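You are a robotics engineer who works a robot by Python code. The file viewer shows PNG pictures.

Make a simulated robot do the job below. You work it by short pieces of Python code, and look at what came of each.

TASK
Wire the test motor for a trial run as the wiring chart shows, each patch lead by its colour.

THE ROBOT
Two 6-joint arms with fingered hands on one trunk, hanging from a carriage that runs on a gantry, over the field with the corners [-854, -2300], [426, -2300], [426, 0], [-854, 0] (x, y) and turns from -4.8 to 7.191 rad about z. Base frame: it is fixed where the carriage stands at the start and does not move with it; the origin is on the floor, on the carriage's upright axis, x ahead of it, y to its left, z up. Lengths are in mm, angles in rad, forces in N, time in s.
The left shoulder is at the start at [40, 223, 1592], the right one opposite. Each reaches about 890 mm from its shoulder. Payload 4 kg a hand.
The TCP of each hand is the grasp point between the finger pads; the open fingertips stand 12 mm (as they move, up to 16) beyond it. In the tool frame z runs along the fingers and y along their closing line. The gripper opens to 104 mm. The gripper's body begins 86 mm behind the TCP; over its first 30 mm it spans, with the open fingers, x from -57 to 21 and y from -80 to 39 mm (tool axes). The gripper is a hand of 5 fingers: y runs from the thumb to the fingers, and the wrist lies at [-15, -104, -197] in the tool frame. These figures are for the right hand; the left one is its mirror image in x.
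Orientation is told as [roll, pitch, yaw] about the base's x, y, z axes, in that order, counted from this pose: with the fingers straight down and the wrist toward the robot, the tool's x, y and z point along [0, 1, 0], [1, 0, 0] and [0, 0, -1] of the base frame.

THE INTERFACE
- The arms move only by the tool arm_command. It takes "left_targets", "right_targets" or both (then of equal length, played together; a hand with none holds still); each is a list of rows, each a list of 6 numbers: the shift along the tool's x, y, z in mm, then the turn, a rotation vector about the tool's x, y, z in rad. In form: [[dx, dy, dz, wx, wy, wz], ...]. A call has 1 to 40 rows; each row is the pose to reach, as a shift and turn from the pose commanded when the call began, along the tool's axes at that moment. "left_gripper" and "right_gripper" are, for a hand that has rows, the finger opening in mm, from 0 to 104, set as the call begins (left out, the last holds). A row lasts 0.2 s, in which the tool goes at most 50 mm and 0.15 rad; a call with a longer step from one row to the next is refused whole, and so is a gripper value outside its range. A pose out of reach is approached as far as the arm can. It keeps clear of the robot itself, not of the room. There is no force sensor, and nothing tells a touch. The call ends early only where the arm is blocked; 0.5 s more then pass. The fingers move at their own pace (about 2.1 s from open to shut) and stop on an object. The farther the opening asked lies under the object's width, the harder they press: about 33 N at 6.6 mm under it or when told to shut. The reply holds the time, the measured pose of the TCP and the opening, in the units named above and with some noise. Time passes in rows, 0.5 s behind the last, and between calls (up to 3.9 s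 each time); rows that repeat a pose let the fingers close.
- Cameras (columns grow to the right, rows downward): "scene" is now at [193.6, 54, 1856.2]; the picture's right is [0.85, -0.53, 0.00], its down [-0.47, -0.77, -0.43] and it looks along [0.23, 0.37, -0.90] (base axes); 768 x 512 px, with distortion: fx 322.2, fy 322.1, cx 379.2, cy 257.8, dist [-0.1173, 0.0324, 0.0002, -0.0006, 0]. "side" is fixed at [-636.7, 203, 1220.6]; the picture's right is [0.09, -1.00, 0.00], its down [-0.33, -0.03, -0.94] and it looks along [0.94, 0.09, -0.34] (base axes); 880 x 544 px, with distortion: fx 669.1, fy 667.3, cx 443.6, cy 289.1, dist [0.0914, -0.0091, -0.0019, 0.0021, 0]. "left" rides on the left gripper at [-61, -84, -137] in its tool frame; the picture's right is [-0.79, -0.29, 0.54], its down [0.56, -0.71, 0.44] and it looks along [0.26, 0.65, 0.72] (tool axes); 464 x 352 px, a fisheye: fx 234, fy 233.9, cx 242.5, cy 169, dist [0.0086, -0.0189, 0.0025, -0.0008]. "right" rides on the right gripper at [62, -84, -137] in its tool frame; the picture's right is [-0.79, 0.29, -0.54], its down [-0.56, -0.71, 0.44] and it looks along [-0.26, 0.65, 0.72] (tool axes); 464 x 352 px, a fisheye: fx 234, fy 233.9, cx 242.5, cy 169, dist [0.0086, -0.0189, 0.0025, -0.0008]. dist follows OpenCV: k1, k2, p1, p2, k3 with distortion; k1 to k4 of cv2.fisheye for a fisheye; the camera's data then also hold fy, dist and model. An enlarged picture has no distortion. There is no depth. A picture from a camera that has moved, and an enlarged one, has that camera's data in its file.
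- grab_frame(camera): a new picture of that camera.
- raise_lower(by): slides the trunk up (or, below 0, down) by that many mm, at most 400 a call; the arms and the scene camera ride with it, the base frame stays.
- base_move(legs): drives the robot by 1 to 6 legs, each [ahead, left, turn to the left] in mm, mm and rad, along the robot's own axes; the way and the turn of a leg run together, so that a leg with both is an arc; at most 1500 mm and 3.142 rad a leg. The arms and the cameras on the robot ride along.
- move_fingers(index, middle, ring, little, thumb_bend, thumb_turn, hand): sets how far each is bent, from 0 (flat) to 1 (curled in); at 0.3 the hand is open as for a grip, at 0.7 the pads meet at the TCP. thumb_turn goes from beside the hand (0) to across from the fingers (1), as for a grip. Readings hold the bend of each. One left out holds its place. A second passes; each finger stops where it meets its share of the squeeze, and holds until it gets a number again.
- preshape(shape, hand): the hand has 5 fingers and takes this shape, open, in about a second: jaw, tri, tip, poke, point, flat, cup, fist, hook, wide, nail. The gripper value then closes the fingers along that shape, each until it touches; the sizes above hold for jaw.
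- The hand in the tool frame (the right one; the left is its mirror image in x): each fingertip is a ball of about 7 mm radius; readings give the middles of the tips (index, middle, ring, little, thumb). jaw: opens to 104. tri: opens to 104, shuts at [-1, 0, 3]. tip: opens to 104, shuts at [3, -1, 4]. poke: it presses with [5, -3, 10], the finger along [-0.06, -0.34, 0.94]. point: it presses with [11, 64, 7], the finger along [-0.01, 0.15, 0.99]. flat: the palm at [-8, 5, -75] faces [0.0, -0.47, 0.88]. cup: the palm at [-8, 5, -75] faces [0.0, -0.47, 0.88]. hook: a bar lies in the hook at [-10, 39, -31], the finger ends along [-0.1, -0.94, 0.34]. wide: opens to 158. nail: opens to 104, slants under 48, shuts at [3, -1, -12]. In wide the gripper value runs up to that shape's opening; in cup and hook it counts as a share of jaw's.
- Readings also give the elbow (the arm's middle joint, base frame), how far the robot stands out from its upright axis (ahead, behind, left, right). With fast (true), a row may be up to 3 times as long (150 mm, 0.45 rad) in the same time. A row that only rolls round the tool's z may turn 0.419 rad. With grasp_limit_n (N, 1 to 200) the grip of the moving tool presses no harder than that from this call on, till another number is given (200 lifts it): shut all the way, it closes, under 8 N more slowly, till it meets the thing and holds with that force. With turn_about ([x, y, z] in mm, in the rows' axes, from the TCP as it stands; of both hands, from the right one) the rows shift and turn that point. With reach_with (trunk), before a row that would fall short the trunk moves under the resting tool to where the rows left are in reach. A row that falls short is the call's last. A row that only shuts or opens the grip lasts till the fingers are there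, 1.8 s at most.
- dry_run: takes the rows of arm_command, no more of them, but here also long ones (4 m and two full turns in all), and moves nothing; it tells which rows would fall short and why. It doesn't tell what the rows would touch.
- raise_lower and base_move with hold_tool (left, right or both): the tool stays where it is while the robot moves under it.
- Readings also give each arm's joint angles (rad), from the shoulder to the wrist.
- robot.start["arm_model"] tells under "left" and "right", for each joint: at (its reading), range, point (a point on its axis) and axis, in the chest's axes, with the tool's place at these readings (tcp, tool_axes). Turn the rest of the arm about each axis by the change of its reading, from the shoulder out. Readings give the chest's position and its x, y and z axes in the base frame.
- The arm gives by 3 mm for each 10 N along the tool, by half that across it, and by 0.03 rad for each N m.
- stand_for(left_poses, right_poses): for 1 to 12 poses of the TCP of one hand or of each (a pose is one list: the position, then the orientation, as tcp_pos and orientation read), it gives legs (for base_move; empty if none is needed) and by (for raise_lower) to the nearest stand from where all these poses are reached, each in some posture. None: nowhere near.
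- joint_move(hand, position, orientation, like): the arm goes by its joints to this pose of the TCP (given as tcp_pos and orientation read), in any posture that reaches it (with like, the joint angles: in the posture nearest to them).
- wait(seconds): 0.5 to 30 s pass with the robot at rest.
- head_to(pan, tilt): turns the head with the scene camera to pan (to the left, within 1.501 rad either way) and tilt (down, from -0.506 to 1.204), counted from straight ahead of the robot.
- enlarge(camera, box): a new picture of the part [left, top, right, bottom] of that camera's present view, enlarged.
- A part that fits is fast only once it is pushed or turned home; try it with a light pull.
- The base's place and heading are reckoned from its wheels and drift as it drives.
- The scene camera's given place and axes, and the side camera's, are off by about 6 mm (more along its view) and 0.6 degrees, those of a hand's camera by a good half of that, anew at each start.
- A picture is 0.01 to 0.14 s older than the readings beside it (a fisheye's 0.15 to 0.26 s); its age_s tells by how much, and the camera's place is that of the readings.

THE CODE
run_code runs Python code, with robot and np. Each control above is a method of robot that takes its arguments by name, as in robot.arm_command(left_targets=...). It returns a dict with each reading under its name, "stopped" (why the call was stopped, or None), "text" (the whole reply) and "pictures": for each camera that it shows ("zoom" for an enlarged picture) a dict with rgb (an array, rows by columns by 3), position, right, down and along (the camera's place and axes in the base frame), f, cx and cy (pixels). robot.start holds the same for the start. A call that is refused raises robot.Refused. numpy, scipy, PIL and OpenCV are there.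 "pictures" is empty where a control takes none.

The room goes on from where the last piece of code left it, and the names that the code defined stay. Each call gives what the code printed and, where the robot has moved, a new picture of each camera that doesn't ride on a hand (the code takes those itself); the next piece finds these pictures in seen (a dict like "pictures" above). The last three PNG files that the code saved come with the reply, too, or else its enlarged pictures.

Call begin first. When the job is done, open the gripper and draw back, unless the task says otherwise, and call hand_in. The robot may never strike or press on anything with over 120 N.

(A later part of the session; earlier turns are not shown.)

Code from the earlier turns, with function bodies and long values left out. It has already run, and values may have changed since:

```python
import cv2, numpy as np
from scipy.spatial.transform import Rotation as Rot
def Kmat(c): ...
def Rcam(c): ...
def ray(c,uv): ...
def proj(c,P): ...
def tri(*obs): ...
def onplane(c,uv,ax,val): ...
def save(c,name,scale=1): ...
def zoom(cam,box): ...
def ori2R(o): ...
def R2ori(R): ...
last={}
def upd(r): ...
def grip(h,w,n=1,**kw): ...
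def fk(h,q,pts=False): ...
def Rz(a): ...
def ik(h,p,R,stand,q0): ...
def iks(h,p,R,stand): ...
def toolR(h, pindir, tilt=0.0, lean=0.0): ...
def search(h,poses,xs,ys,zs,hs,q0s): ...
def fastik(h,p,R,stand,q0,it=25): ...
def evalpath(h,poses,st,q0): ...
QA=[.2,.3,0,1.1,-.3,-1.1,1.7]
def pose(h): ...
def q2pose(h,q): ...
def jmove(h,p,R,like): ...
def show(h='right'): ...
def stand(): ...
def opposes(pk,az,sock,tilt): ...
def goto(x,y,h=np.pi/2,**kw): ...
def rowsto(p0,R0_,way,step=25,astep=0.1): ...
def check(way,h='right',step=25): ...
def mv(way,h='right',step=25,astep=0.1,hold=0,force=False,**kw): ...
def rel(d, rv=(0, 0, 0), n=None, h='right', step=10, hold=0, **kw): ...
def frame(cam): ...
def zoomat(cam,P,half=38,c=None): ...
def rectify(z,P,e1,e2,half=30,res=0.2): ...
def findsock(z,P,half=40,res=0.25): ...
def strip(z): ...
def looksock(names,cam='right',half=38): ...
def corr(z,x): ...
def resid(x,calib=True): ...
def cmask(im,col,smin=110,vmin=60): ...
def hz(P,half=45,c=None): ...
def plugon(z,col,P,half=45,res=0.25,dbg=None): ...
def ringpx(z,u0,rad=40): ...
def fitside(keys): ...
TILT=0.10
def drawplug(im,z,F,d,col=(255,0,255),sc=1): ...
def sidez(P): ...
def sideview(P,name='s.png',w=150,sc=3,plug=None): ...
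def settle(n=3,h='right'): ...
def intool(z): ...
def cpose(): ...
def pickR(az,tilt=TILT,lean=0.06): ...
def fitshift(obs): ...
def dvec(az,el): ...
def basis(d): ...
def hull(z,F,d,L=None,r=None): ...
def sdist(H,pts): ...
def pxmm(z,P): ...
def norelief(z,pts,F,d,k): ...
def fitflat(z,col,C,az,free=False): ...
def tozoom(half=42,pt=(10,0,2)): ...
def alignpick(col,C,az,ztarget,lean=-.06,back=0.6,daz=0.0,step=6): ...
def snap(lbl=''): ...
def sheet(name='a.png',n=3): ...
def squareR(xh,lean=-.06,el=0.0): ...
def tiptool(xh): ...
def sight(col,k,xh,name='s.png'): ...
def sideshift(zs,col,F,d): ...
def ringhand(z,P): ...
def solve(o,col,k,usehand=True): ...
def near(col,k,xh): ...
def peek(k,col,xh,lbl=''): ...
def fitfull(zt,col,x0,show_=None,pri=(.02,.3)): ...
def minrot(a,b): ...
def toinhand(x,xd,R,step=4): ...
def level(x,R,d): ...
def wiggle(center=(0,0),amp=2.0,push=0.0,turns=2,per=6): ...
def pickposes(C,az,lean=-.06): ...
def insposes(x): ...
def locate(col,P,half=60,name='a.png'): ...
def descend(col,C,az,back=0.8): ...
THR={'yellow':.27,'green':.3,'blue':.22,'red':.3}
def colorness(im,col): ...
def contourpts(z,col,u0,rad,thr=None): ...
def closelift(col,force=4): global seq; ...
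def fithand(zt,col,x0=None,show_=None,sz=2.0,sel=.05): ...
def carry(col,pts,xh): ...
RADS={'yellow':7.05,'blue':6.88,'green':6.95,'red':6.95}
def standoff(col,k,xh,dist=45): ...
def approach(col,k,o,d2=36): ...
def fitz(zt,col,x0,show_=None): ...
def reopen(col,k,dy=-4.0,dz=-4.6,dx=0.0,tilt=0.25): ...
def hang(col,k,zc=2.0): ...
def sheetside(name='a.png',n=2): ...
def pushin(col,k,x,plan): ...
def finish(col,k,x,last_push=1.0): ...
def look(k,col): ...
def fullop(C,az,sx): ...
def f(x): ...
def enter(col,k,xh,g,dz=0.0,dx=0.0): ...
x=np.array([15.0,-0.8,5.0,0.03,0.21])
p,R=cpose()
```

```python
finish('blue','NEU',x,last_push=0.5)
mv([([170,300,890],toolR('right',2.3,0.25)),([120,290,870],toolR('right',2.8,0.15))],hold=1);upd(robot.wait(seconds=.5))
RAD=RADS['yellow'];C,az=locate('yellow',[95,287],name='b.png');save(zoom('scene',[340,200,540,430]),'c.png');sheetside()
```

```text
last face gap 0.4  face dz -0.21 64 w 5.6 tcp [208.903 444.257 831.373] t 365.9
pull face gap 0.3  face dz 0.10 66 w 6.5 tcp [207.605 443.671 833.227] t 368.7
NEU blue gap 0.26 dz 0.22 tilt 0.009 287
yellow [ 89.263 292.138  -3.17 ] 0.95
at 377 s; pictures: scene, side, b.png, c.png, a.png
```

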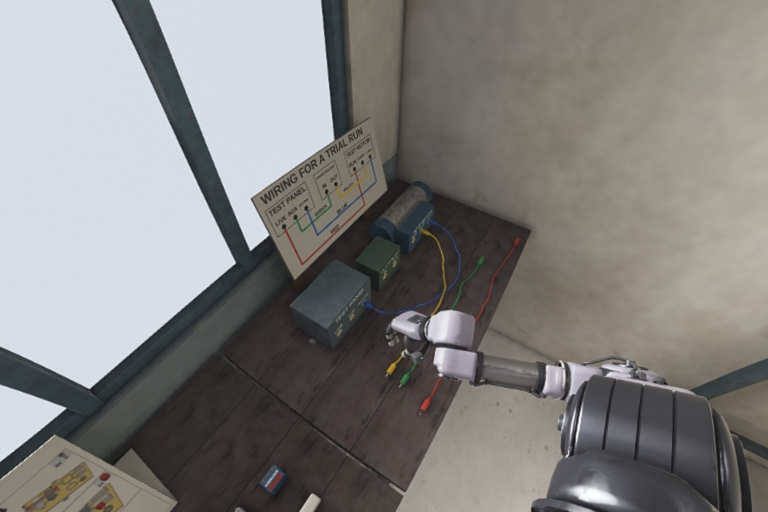

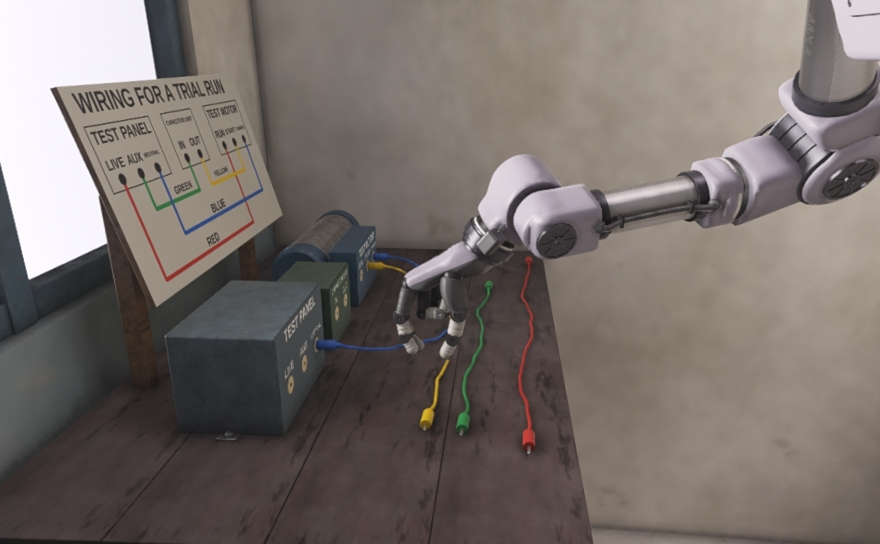

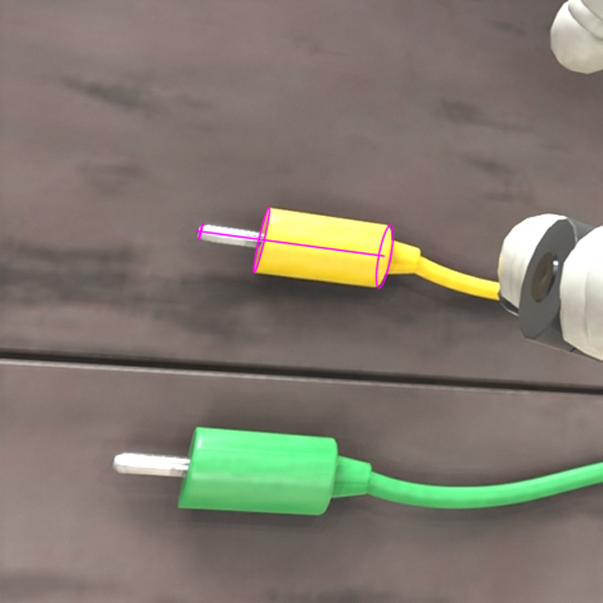

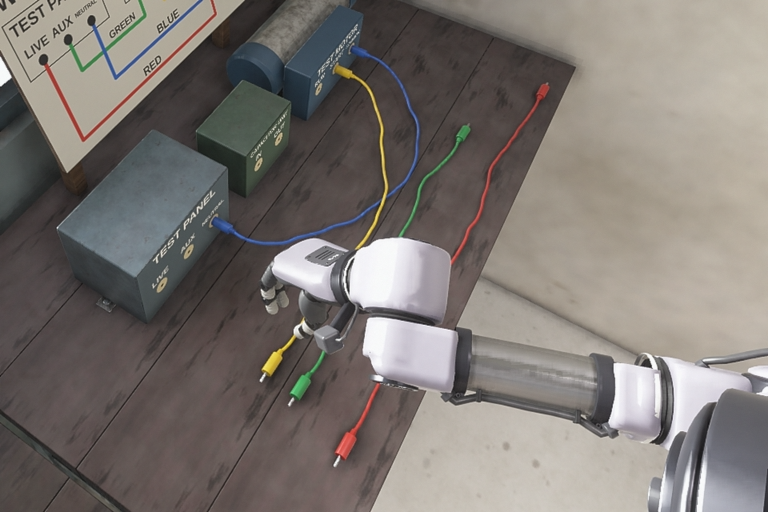

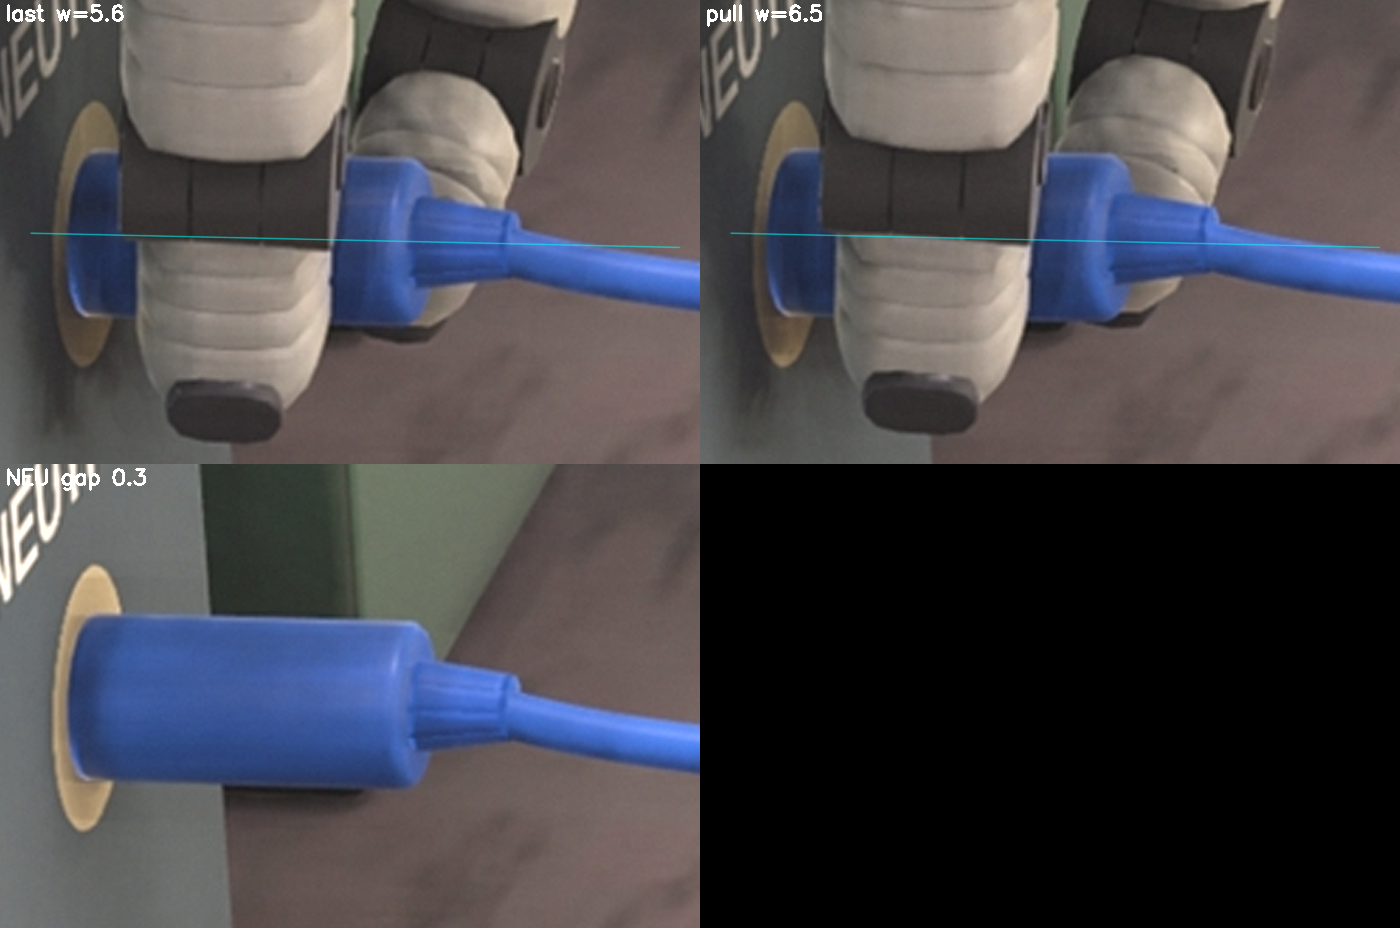

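```python
az=az%(2*np.pi)
for st_ in ([-288,-64,1358,1.566],[-220,-40,1358,1.566],[-200,-60,1358,1.566]): print(st_,evalpath('right',fullop(C,az,387),st_,QA)[0])
p0,_=pose('right');goto(-220,-45);show()
mv([([120,290,860],toolR('right',2.9,0.15))],hold=1);upd(robot.wait(seconds=.5));C,az=locate('yellow',C);az=az%(2*np.pi)
way=[([C[0],C[1],835],pickR(az,lean=-.06)),([C[0],C[1],808],pickR(az,lean=-.06))]
grip('right',26);mv(way,step=15,astep=.09,hold=1);upd(robot.wait(seconds=.5))
C,az=descend('yellow',C,az,back=1.3)
```

```text
[-288, -64, 1358, 1.566] 0.4368430540239591
[-220, -40, 1358, 1.566] 0.501368316612012
[-200, -60, 1358, 1.566] 0.5244229284147828
right [190.7, 307.8, 872.7] [0.155, 0.003, 1.23] w 28.4 q [-0.541, 0.667, 0.0, 2.066, 0.216, -0.857, 0.841] st [-219.7    -43.1   1357.9      1.565] t 377.9
yellow [ 90.896 290.859  -3.168] 0.93
off by [ 0.904  1.041 -3.2  ] 0.007219503145438017 t: 381.9
left_tcp_pos: [-452.1, -426.7, 610.6]
left_orientation: [-0.062, 0.993, 1.551]
left_grip_width: 103.6
left_shape: jaw
left_bend: [0.3, 0.3, 0.3, 0.3, 0.3, 0.98]
left_fingertips: [[-11.1, 57.5, 3.8], [10.2, 59.2, 4.4], [31.3, 58.8, -0.4], [54.6, 55.1, -17.9], [-0.2, -59.4, 1.9]]
left_joint a
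plug [ 90.238 289.979   3.108] 0.88 move [-0.999 -0.949 -4.551]
plug [ 90.6   290.845   3.111] 0.84 move [ 0.004  0.19  -9.051]
tcp [ 91.579 290.981 793.815] plug centre: along 1.8 across -0.1 0.89
at 385 s; pictures: scene, side, a.png, b.png, s.png
```

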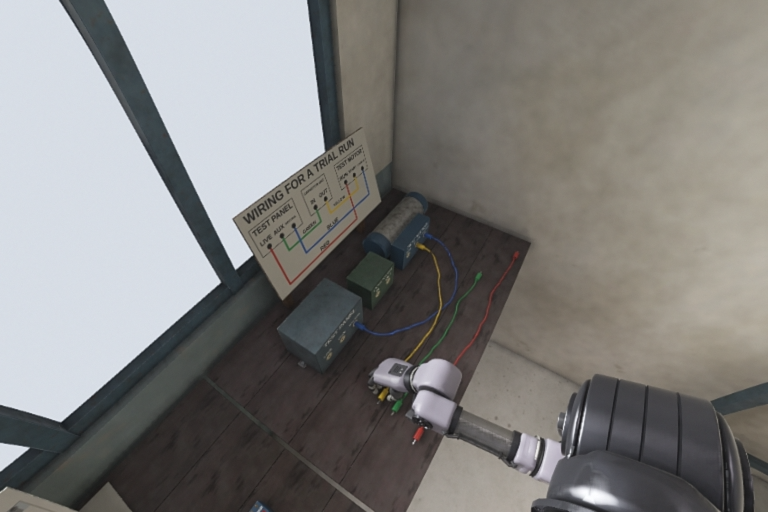

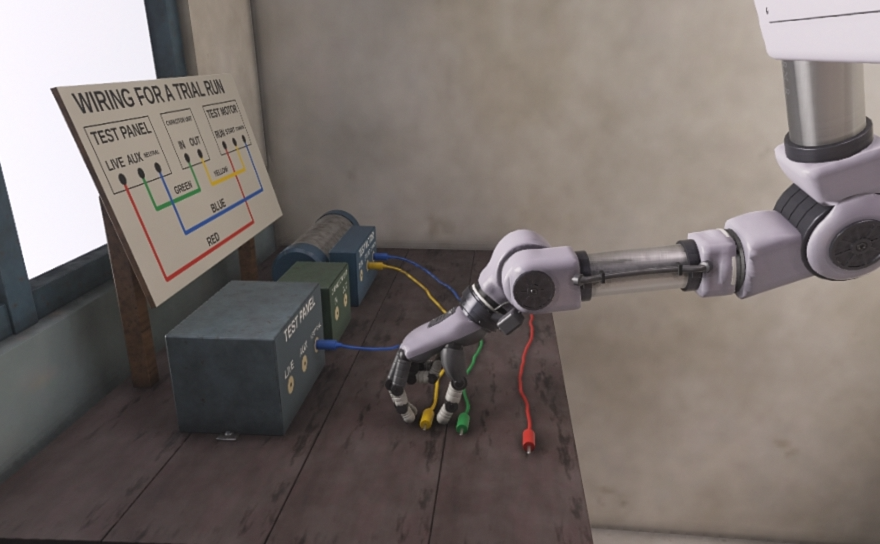

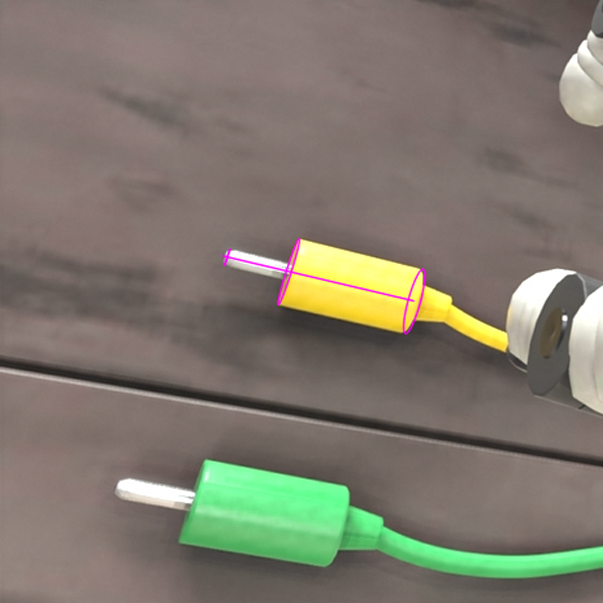

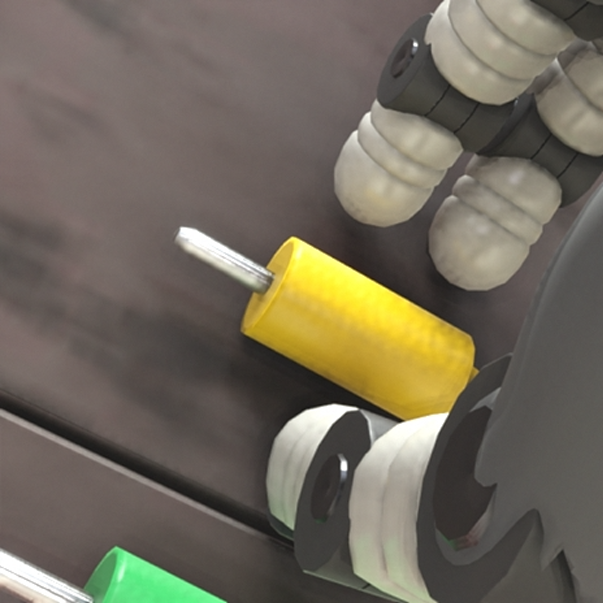

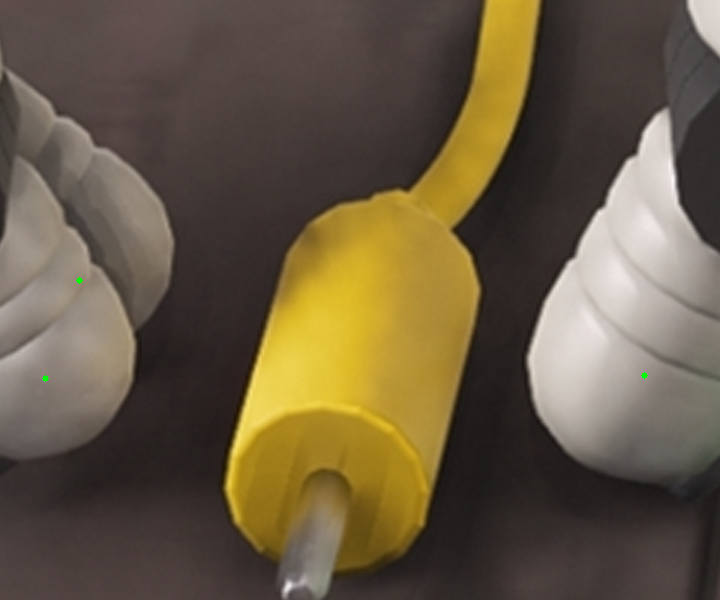

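```python
rel([-0.8,0,-0.8]);xh=closelift('yellow')
if last['right_grip_width']>4.5 and 11.5<xh[0]<16:
    seq=[];xh=carry('yellow',[([150,305,822],2.7),([230,315,835],2.3),([310,345,835],1.9),([387,372,830],np.pi/2)],xh)
    if xh is not None:
        xh,n=fithand(snap(),'yellow');o=standoff('yellow','OUT',xh)
```

```text
(array([14.665, -0.441,  5.41 ,  0.077,  0.078]), 259) 4.7
[14.646 -0.198  5.625  0.085  0.083] 254 4.8 [  6.7  10.5   4.7  -9.9   9.6   4.9   0.  -15.1   3.9] [ 90.695 290.848 800.128]
[14.415 -0.246  5.456  0.064  0.039] 260 5.1
off by [ 2.9 -1.2  1.3] 0.00912848360678354 t: 392.5
left_tcp_pos: [-452.5, -426.6, 610.7]
left_orientation: [-0.061, 0.991, 1.55]
left_grip_width: 103.6
left_shape: jaw
left_bend: [0.3, 0.3, 0.3, 0.3, 0.3, 0.98]
left_fingertips: [[-11.1, 57.5, 3.8], [10.2, 59.2, 4.4], [31.3, 58.8, -0.4], [54.6, 55.1, -17.9], [-0.2, -59.4, 1.9]]
left_joint an
[15.071 -1.231  3.539  0.069  0.039] 228 5.1
off by [-3.6  1.8 -1.7] 0.006088277715110076 t: 394.4
left_tcp_pos: [-452.4, -426.6, 610.7]
left_orientation: [-0.061, 0.991, 1.55]
left_grip_width: 103.6
left_shape: jaw
left_bend: [0.3, 0.3, 0.3, 0.3, 0.3, 0.98]
left_fingertips: [[-11.1, 57.5, 3.8], [10.2, 59.2, 4.4], [31.3, 58.8, -0.4], [54.6, 55.1, -17.9], [-0.2, -59.4, 1.9]]
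left_joint an
LOST?
at 394 s; pictures: scene, side, b.png
```

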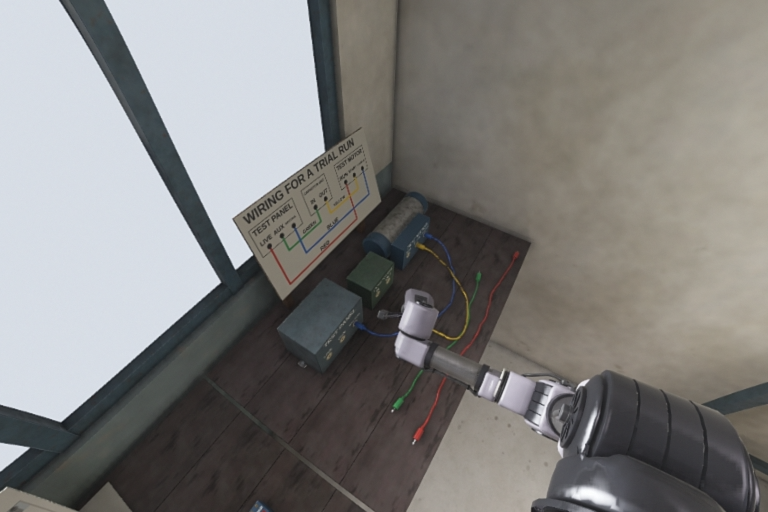

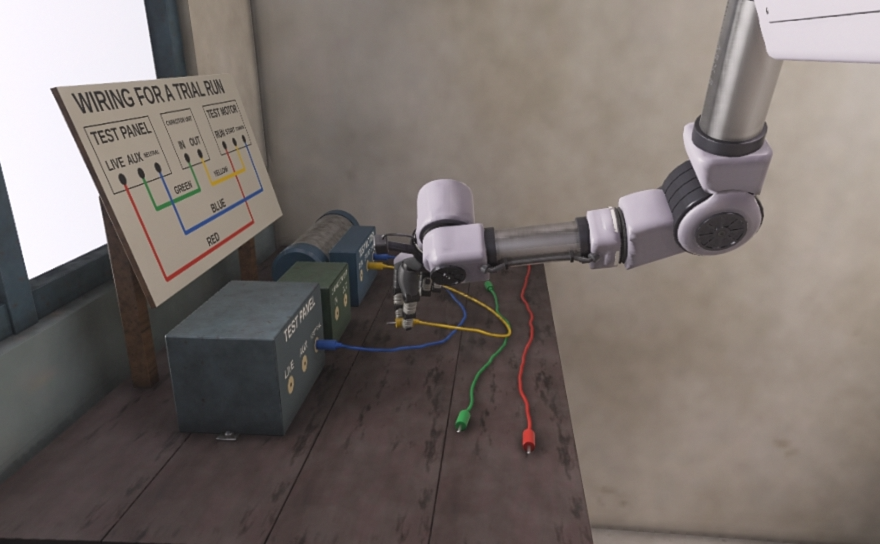

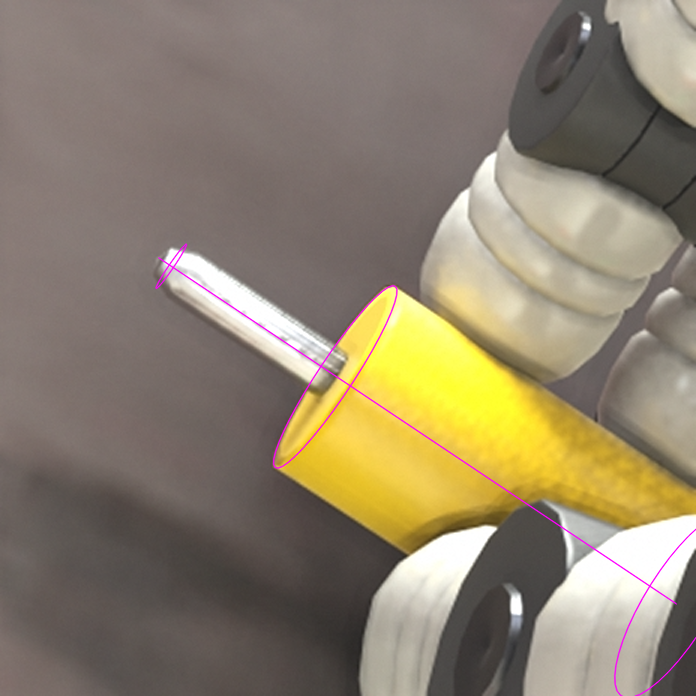

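```python
print(last['right_grip_width'],last['right_fingertips']);zt=snap('now');print(fithand(zt,'yellow'));sheet(n=2);p,R=cpose();sideview(p);save(zoom('scene',[340,220,540,450]),'c.png')
```

```text
2.7 [[6.7, 10.5, 4.7], [-9.9, 9.6, 4.9], [-27.4, -4.0, -62.2], [-42.1, -9.2, -67.9], [-0.2, -15.5, 4.1]]
(array([14.382,  0.591,  7.358,  0.09 ,  0.101]), 290)
at 394 s; pictures: a.png, s.png, c.png
```

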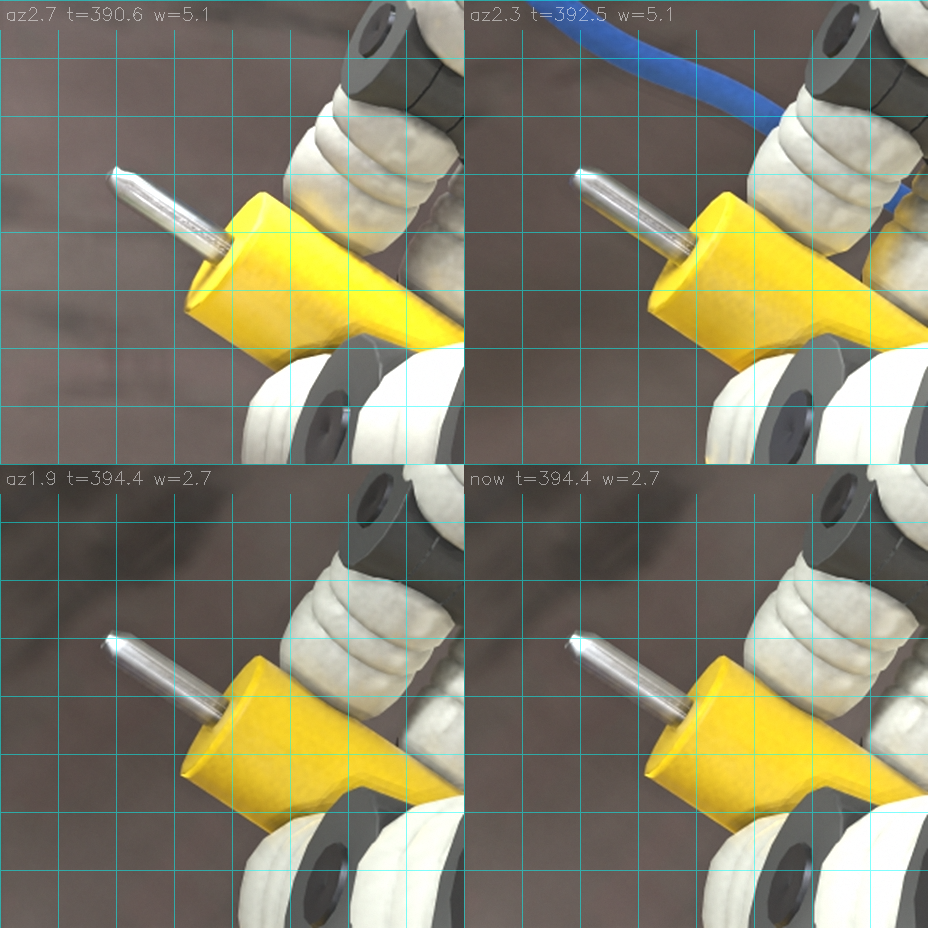

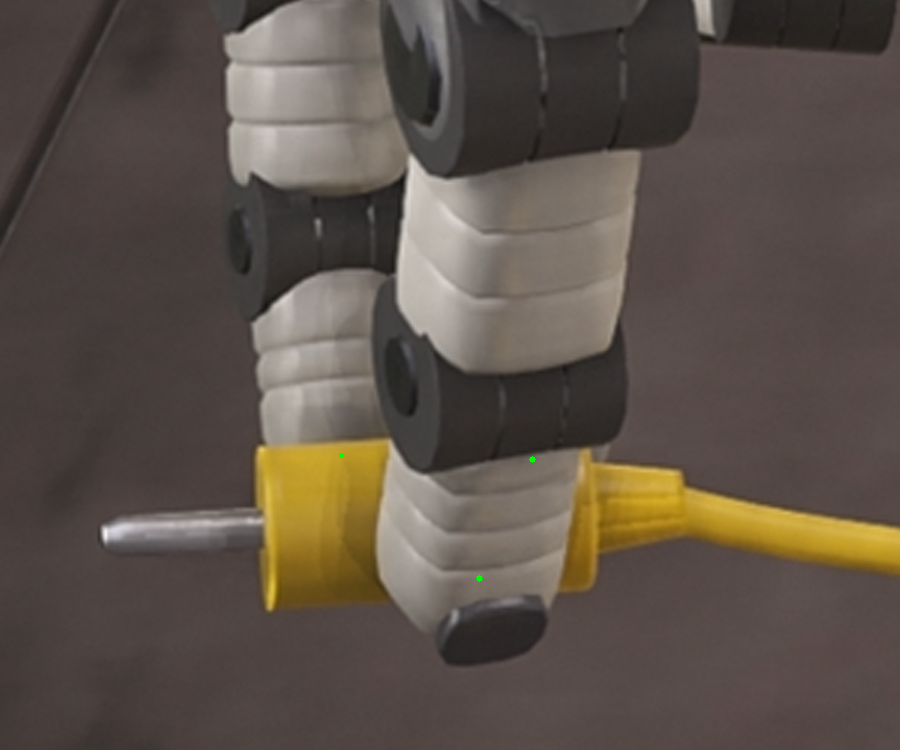

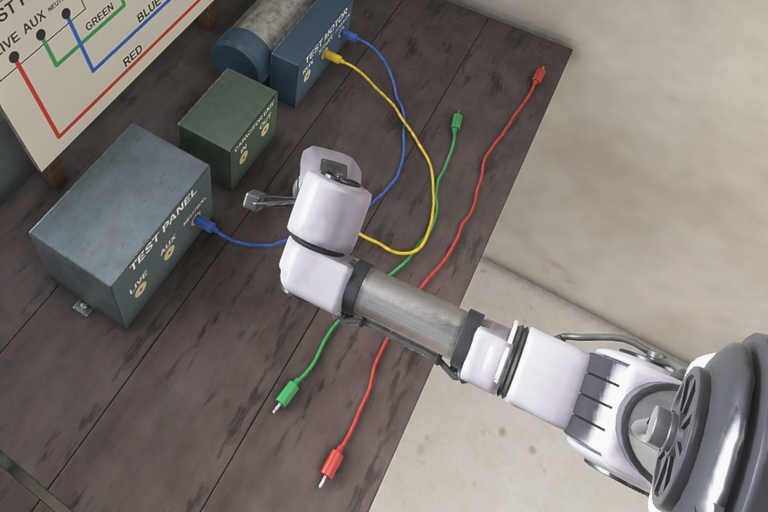

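```python
def held():
    t=np.array(last['right_fingertips']);return (t[0,1]+t[1,1])/2-t[4,1]
def carry(col,pts,xh):
    for p,a in pts:
        mv([(p,toolR('right',a,TILT,-.06))],step=12,astep=.09);zt=snap('az%.1f'%a)
        if held()<18: print('LOST?');return None
        xh,n=fithand(zt,col);print(xh,n,round(held(),1))
    return xh
_mv=mv
def mv(way,h='right',step=25,astep=0.1,hold=0,force=False,**kw):
    m,w=check(way,h)
    if m<0.01 and not force: raise Exception(f'joint margin {m} {w}')
    p0,R0_=pose(h);rows=rowsto(p0,R0_,way,step,astep);rows+= [rows[-1]]*hold
    r=upd(robot.arm_command(**{h+'_targets':rows},**kw))
    p1,R1=pose(h);e=p1-np.array(way[-1][0]);ea=np.linalg.norm(Rot.from_matrix(R1.T@way[-1][1]).as_rotvec())
    if np.linalg.norm(e)>5 or ea>.03: print('off by',e,ea)
    return r
seq=[];xh=carry('yellow',[([387,375,832],np.pi/2)],None)
if xh is not None: o=standoff('yellow','OUT',xh,42)
```

```text
[14.15   0.951  7.933  0.088  0.093] 286 25.6
in hand [14.07   1.055  8.112  0.087  0.09 ] 280 w 2.7 tip [388.492 416.015 828.645] dir [0.    1.    0.002] t 397.8
side shift [-1.14  -1.078] 84 tip [387.168 416.493 830.402] [0.3, 0.3] side dz -2.18 gap 42.69
sock [386.04  459.109 833.011] [0.1, 0.1] area ratio 1.01 S-T [-1.128 42.616  2.609]
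at 398 s; pictures: scene, side, s.png, b.png
```

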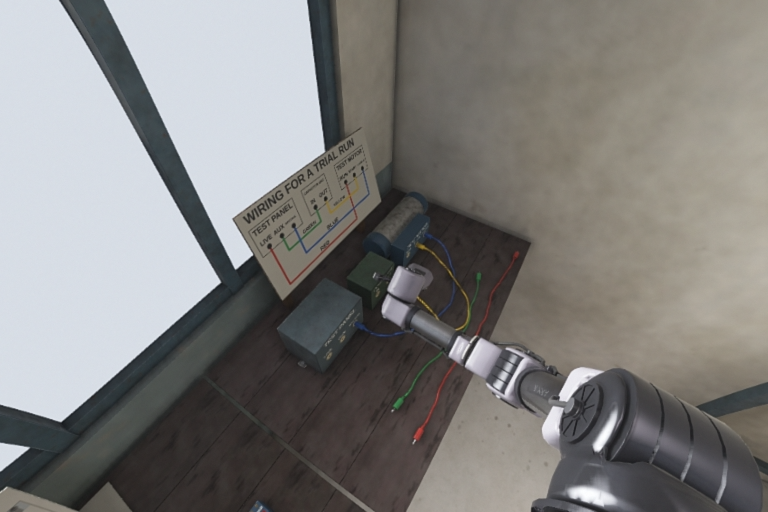

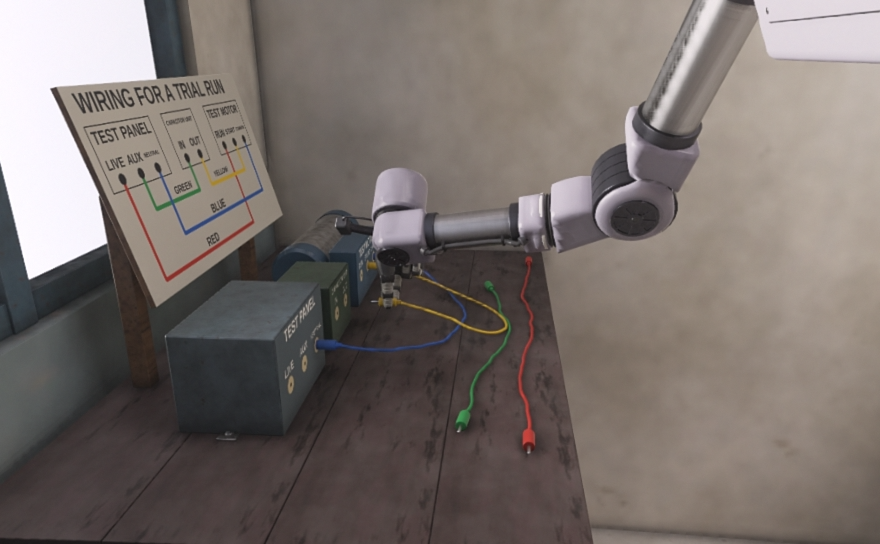

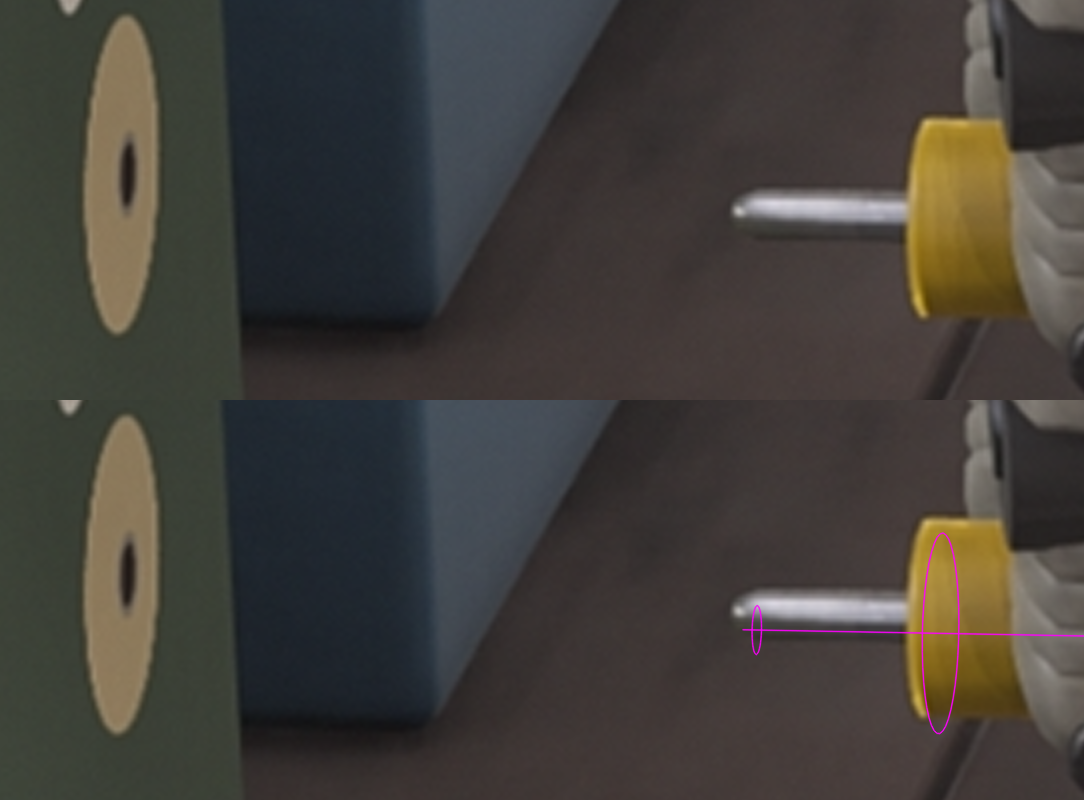

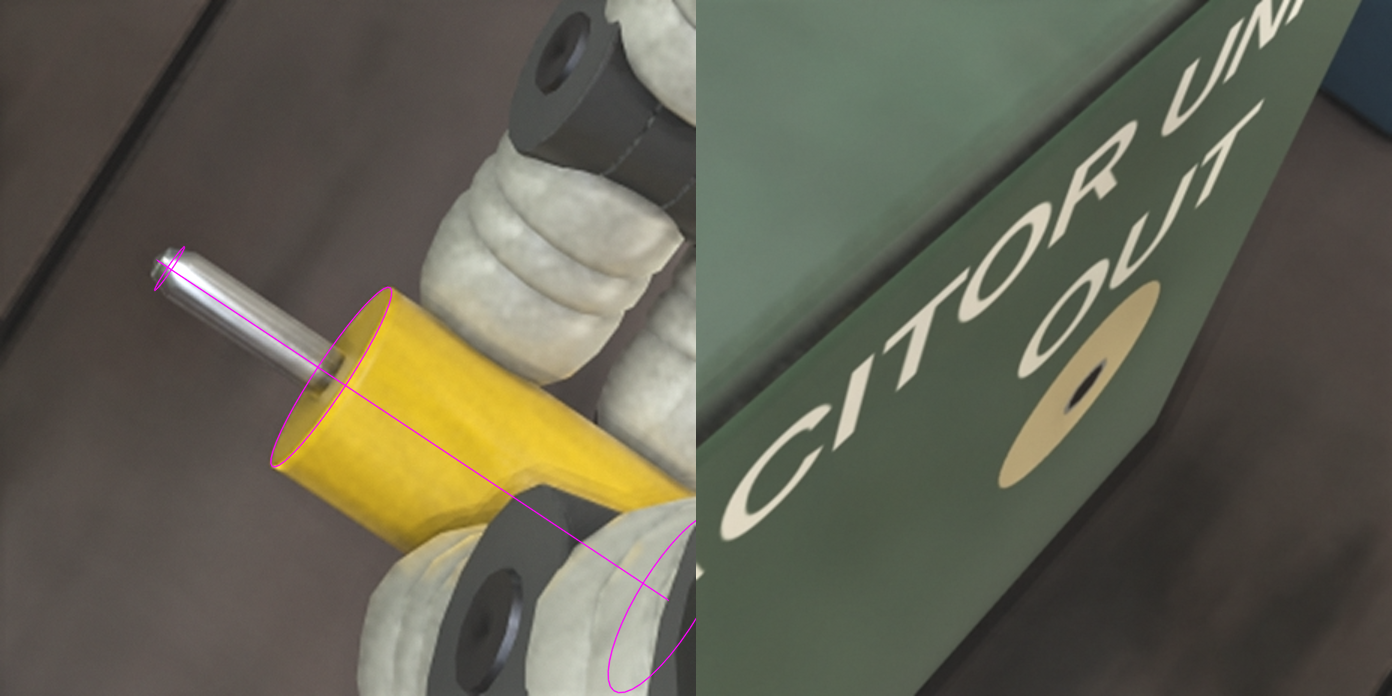

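```python
THR['yellow']=.42
e=o['S']-o['Tt'];rel([e[0],e[1]-2.8,e[2]],step=8);seq=[];g,dz=peek('OUT','yellow',o['xh'],'near');sheet(n=1)
```

```text
near face gap 16.3  face dz 0.71 73 w 2.7 tcp [387.179 427.568 837.777] t 399.2
at 399 s; pictures: scene, side, a.png
```

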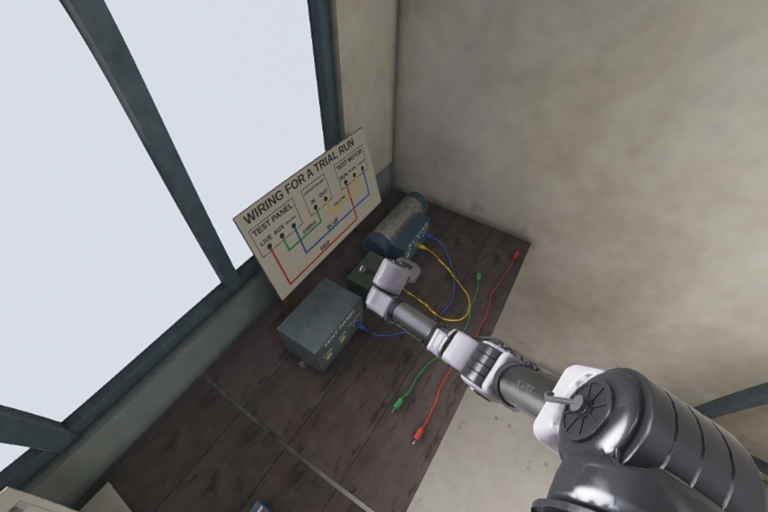

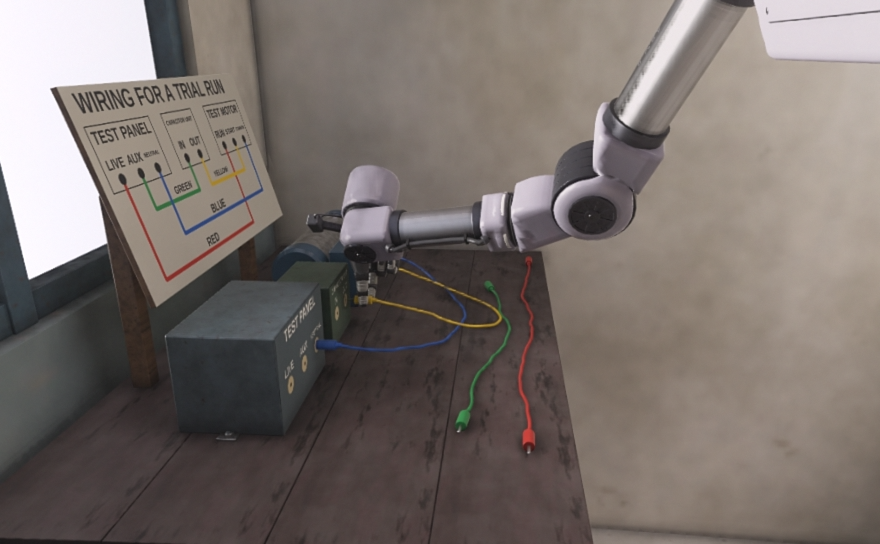

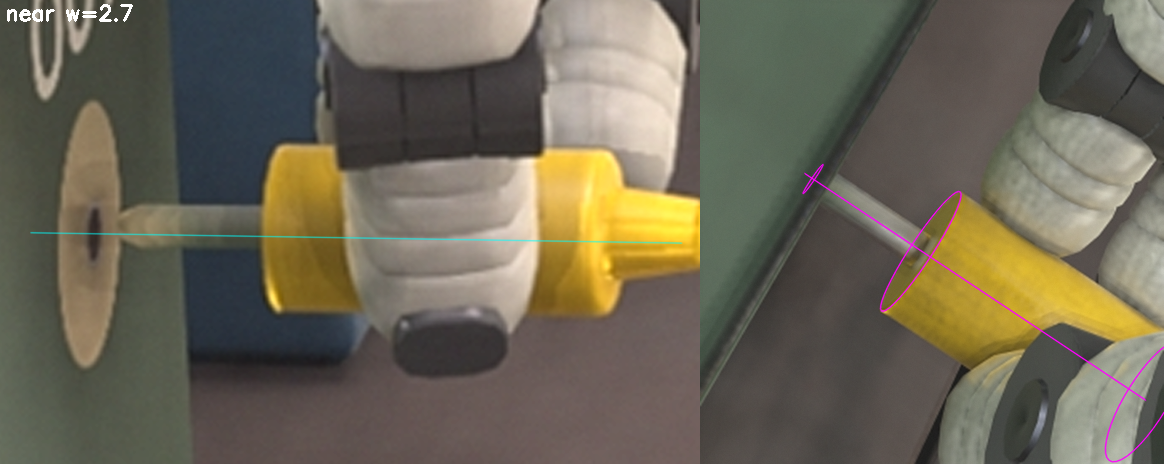

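```python
g=enter('yellow','OUT',o['xh'],g,-0.5)
```

```text
in face gap 11.9  face dz -0.28 63 w 2.7 tcp [387.753 432.204 838.913] t 400.4
wig face gap 10.9  face dz -0.03 62 w 2.7 tcp [387.66  434.532 837.502] t 402.0
wig face gap 9.8  face dz -0.67 63 w 3.4 tcp [387.88  435.179 837.885] t 403.6
at 404 s; pictures: scene, side, a.png
```

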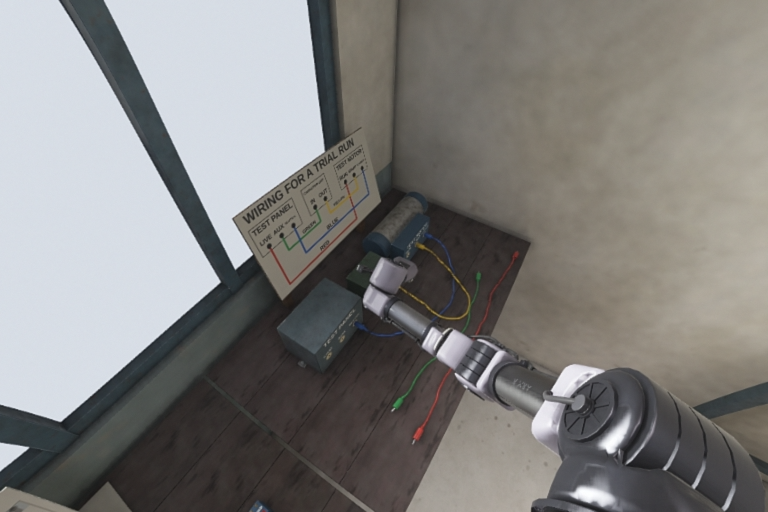

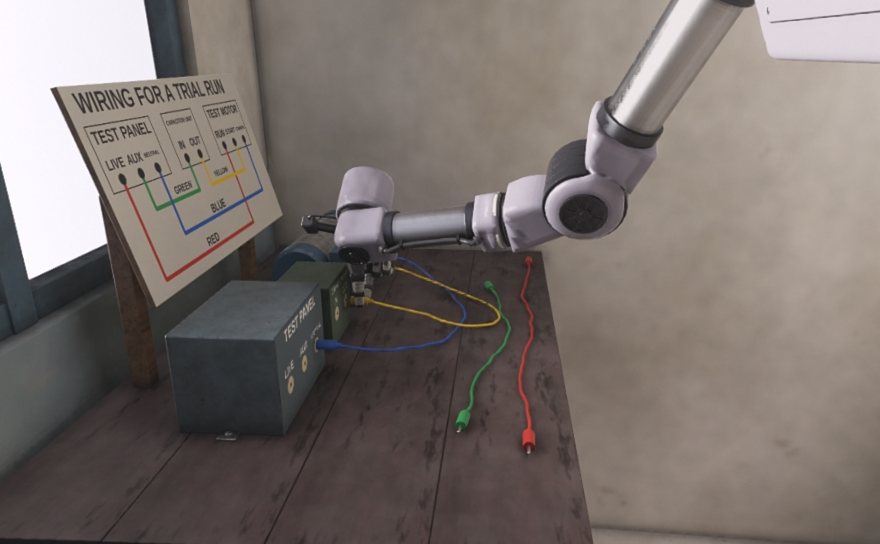

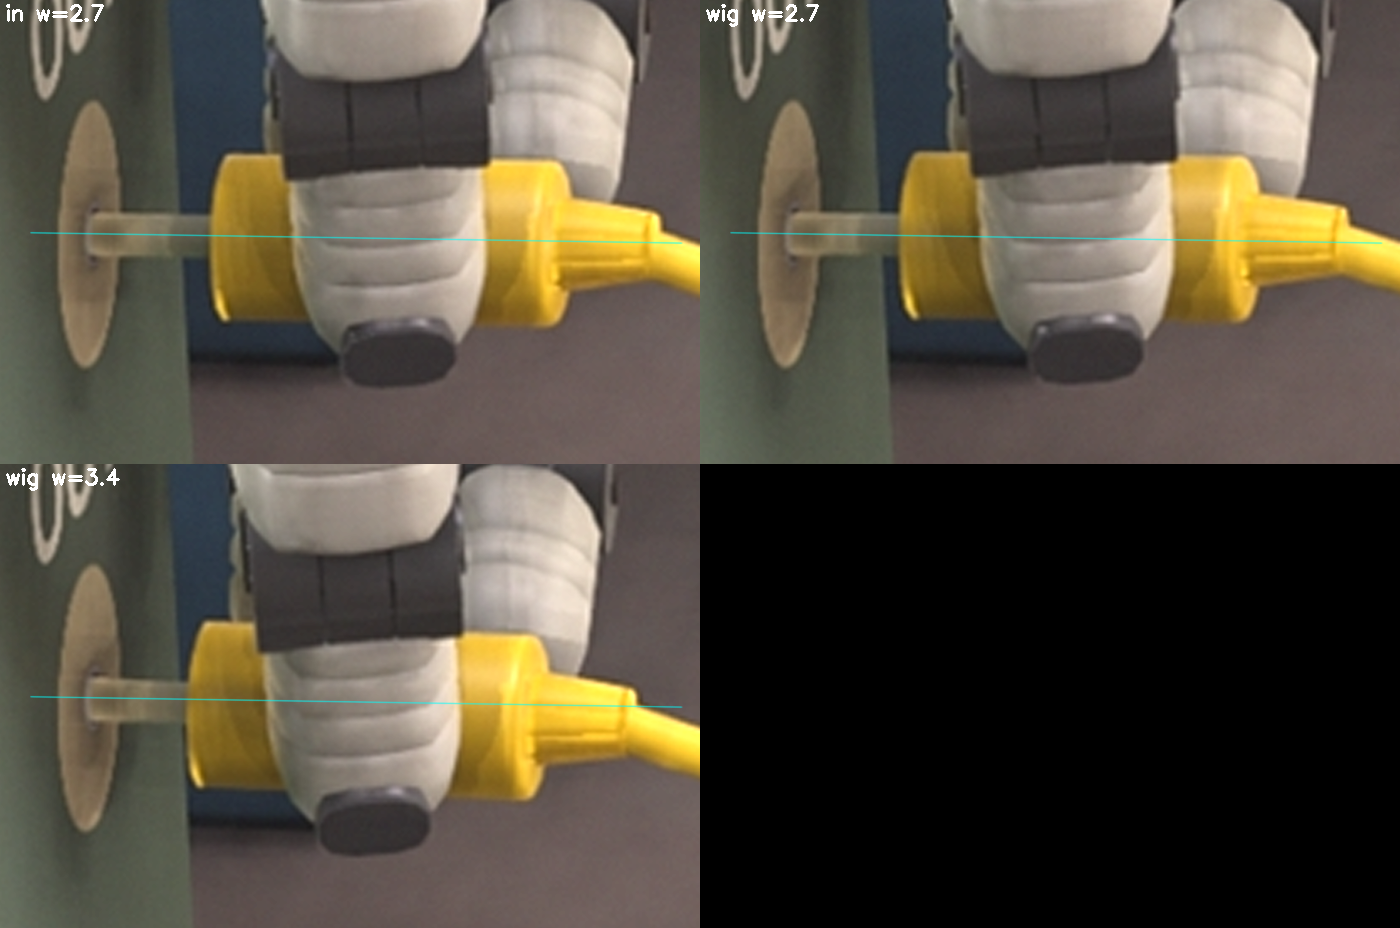

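```python
wiggle((-.2,.4),0.8,2.0,turns=1);peek('OUT','yellow',o['xh'],'wig')
x,R=reopen('yellow','OUT',dy=-6,dz=-6.5,tilt=0.26)
```

```text
wig face gap 6.8  face dz -0.38 63 w 3.5 tcp [387.461 438.152 837.873] t 405.1
hang [17.839  0.275  7.09  -0.024  0.171] 436 dir [-0.013  0.996  0.088]
open face gap 6.5  face dz -0.45 65 w 28.2 tcp [387.576 432.347 832.07 ] t 408.8
at 409 s; pictures: scene, side, b.png, a.png
```

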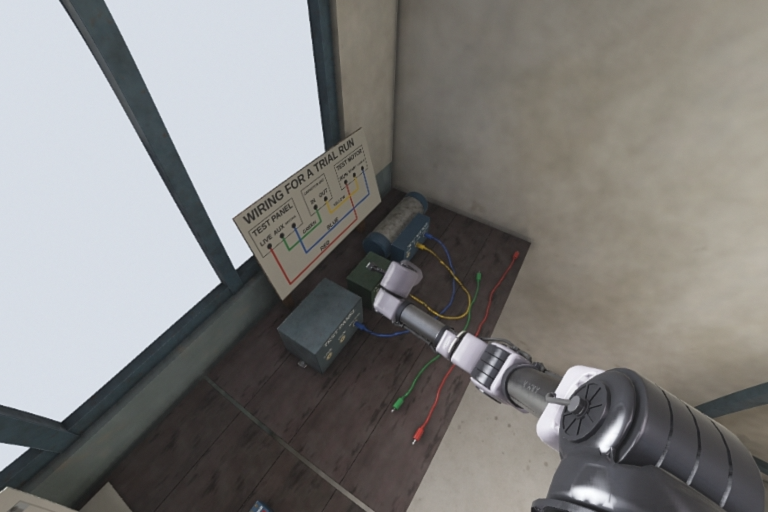

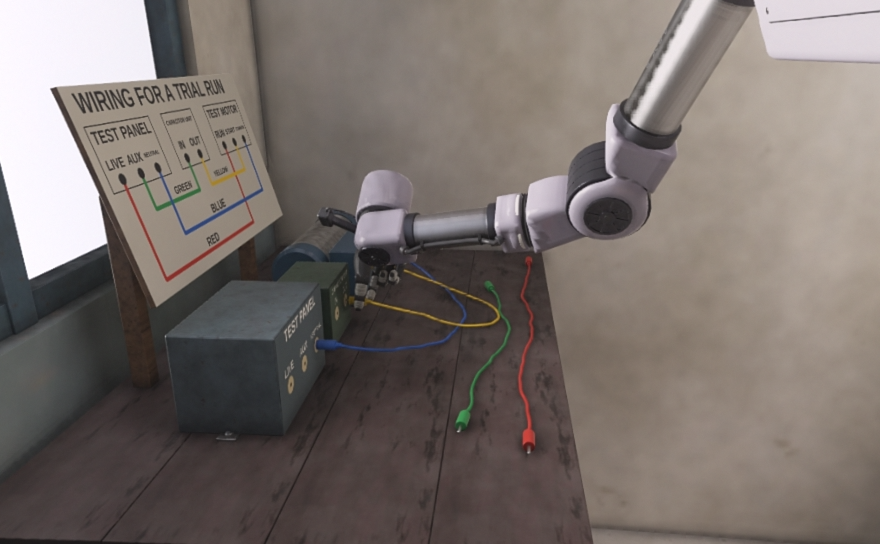

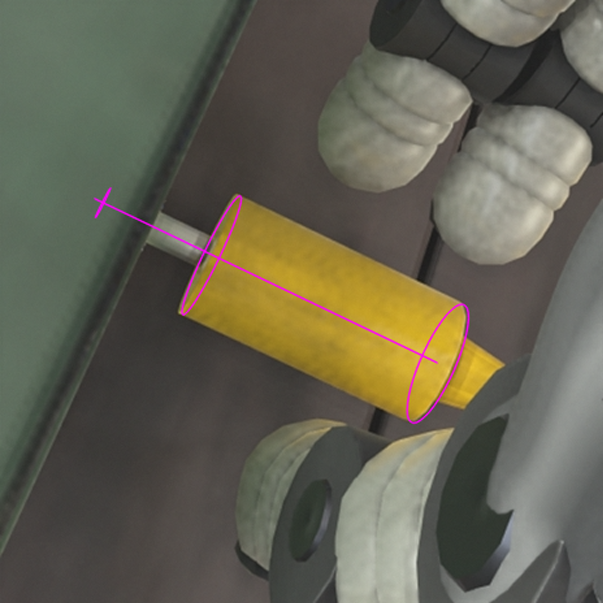

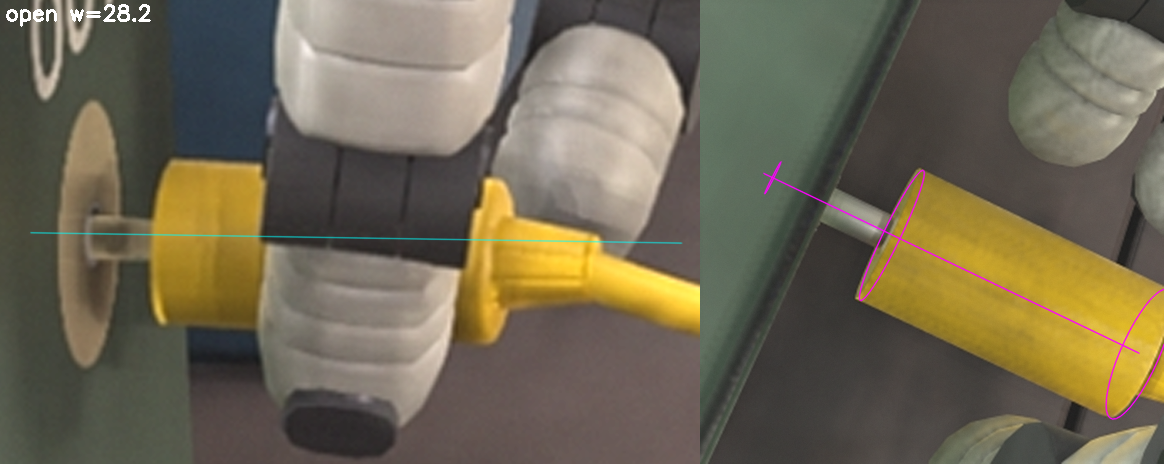

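```python
rel([1.2,3.3,-1.5]);upd(robot.wait(seconds=.5));seq=[]
x=np.array([15.0,-0.8,5.0,0.02,0.22]);grip('right',0,n=3,grasp_limit_n=4);peek('OUT','yellow',x,'4N');print(last['right_fingertips'])
p,R=cpose();level(x,R,[0.015,0.997,0.04])
grip('right',0,n=1,grasp_limit_n=18);pushin('yellow','OUT',x,[((-.3,.4),1.5,5),((-.7,.6),2.0,4),((-.4,.4),2.0,2.5)]);sheetside()
```

```text
4N face gap 7.1  face dz -0.76 67 w 8.5 tcp [386.91  436.372 829.843] t 411.5
[[6.4, 11.7, 3.9], [-9.8, 10.1, 4.1], [-25.6, -7.0, -59.4], [-42.2, -10.3, -65.9], [0.0, -14.3, 3.9]]
level [0.425 0.052 1.133] [-0.04   0.     0.015]
+5 face gap 7.2  face dz -0.23 67 w 6.6 tcp [389.24  438.443 830.45 ] t 415.9
+9 face gap 4.9  face dz -0.49 70 w 6.6 tcp [387.426 440.748 829.703] t 418.7
+11.5 face gap 2.1  face dz -0.21 76 w 6.6 tcp [387.31  442.971 829.932] t 421.5
at 422 s; pictures: scene, side, a.png
```

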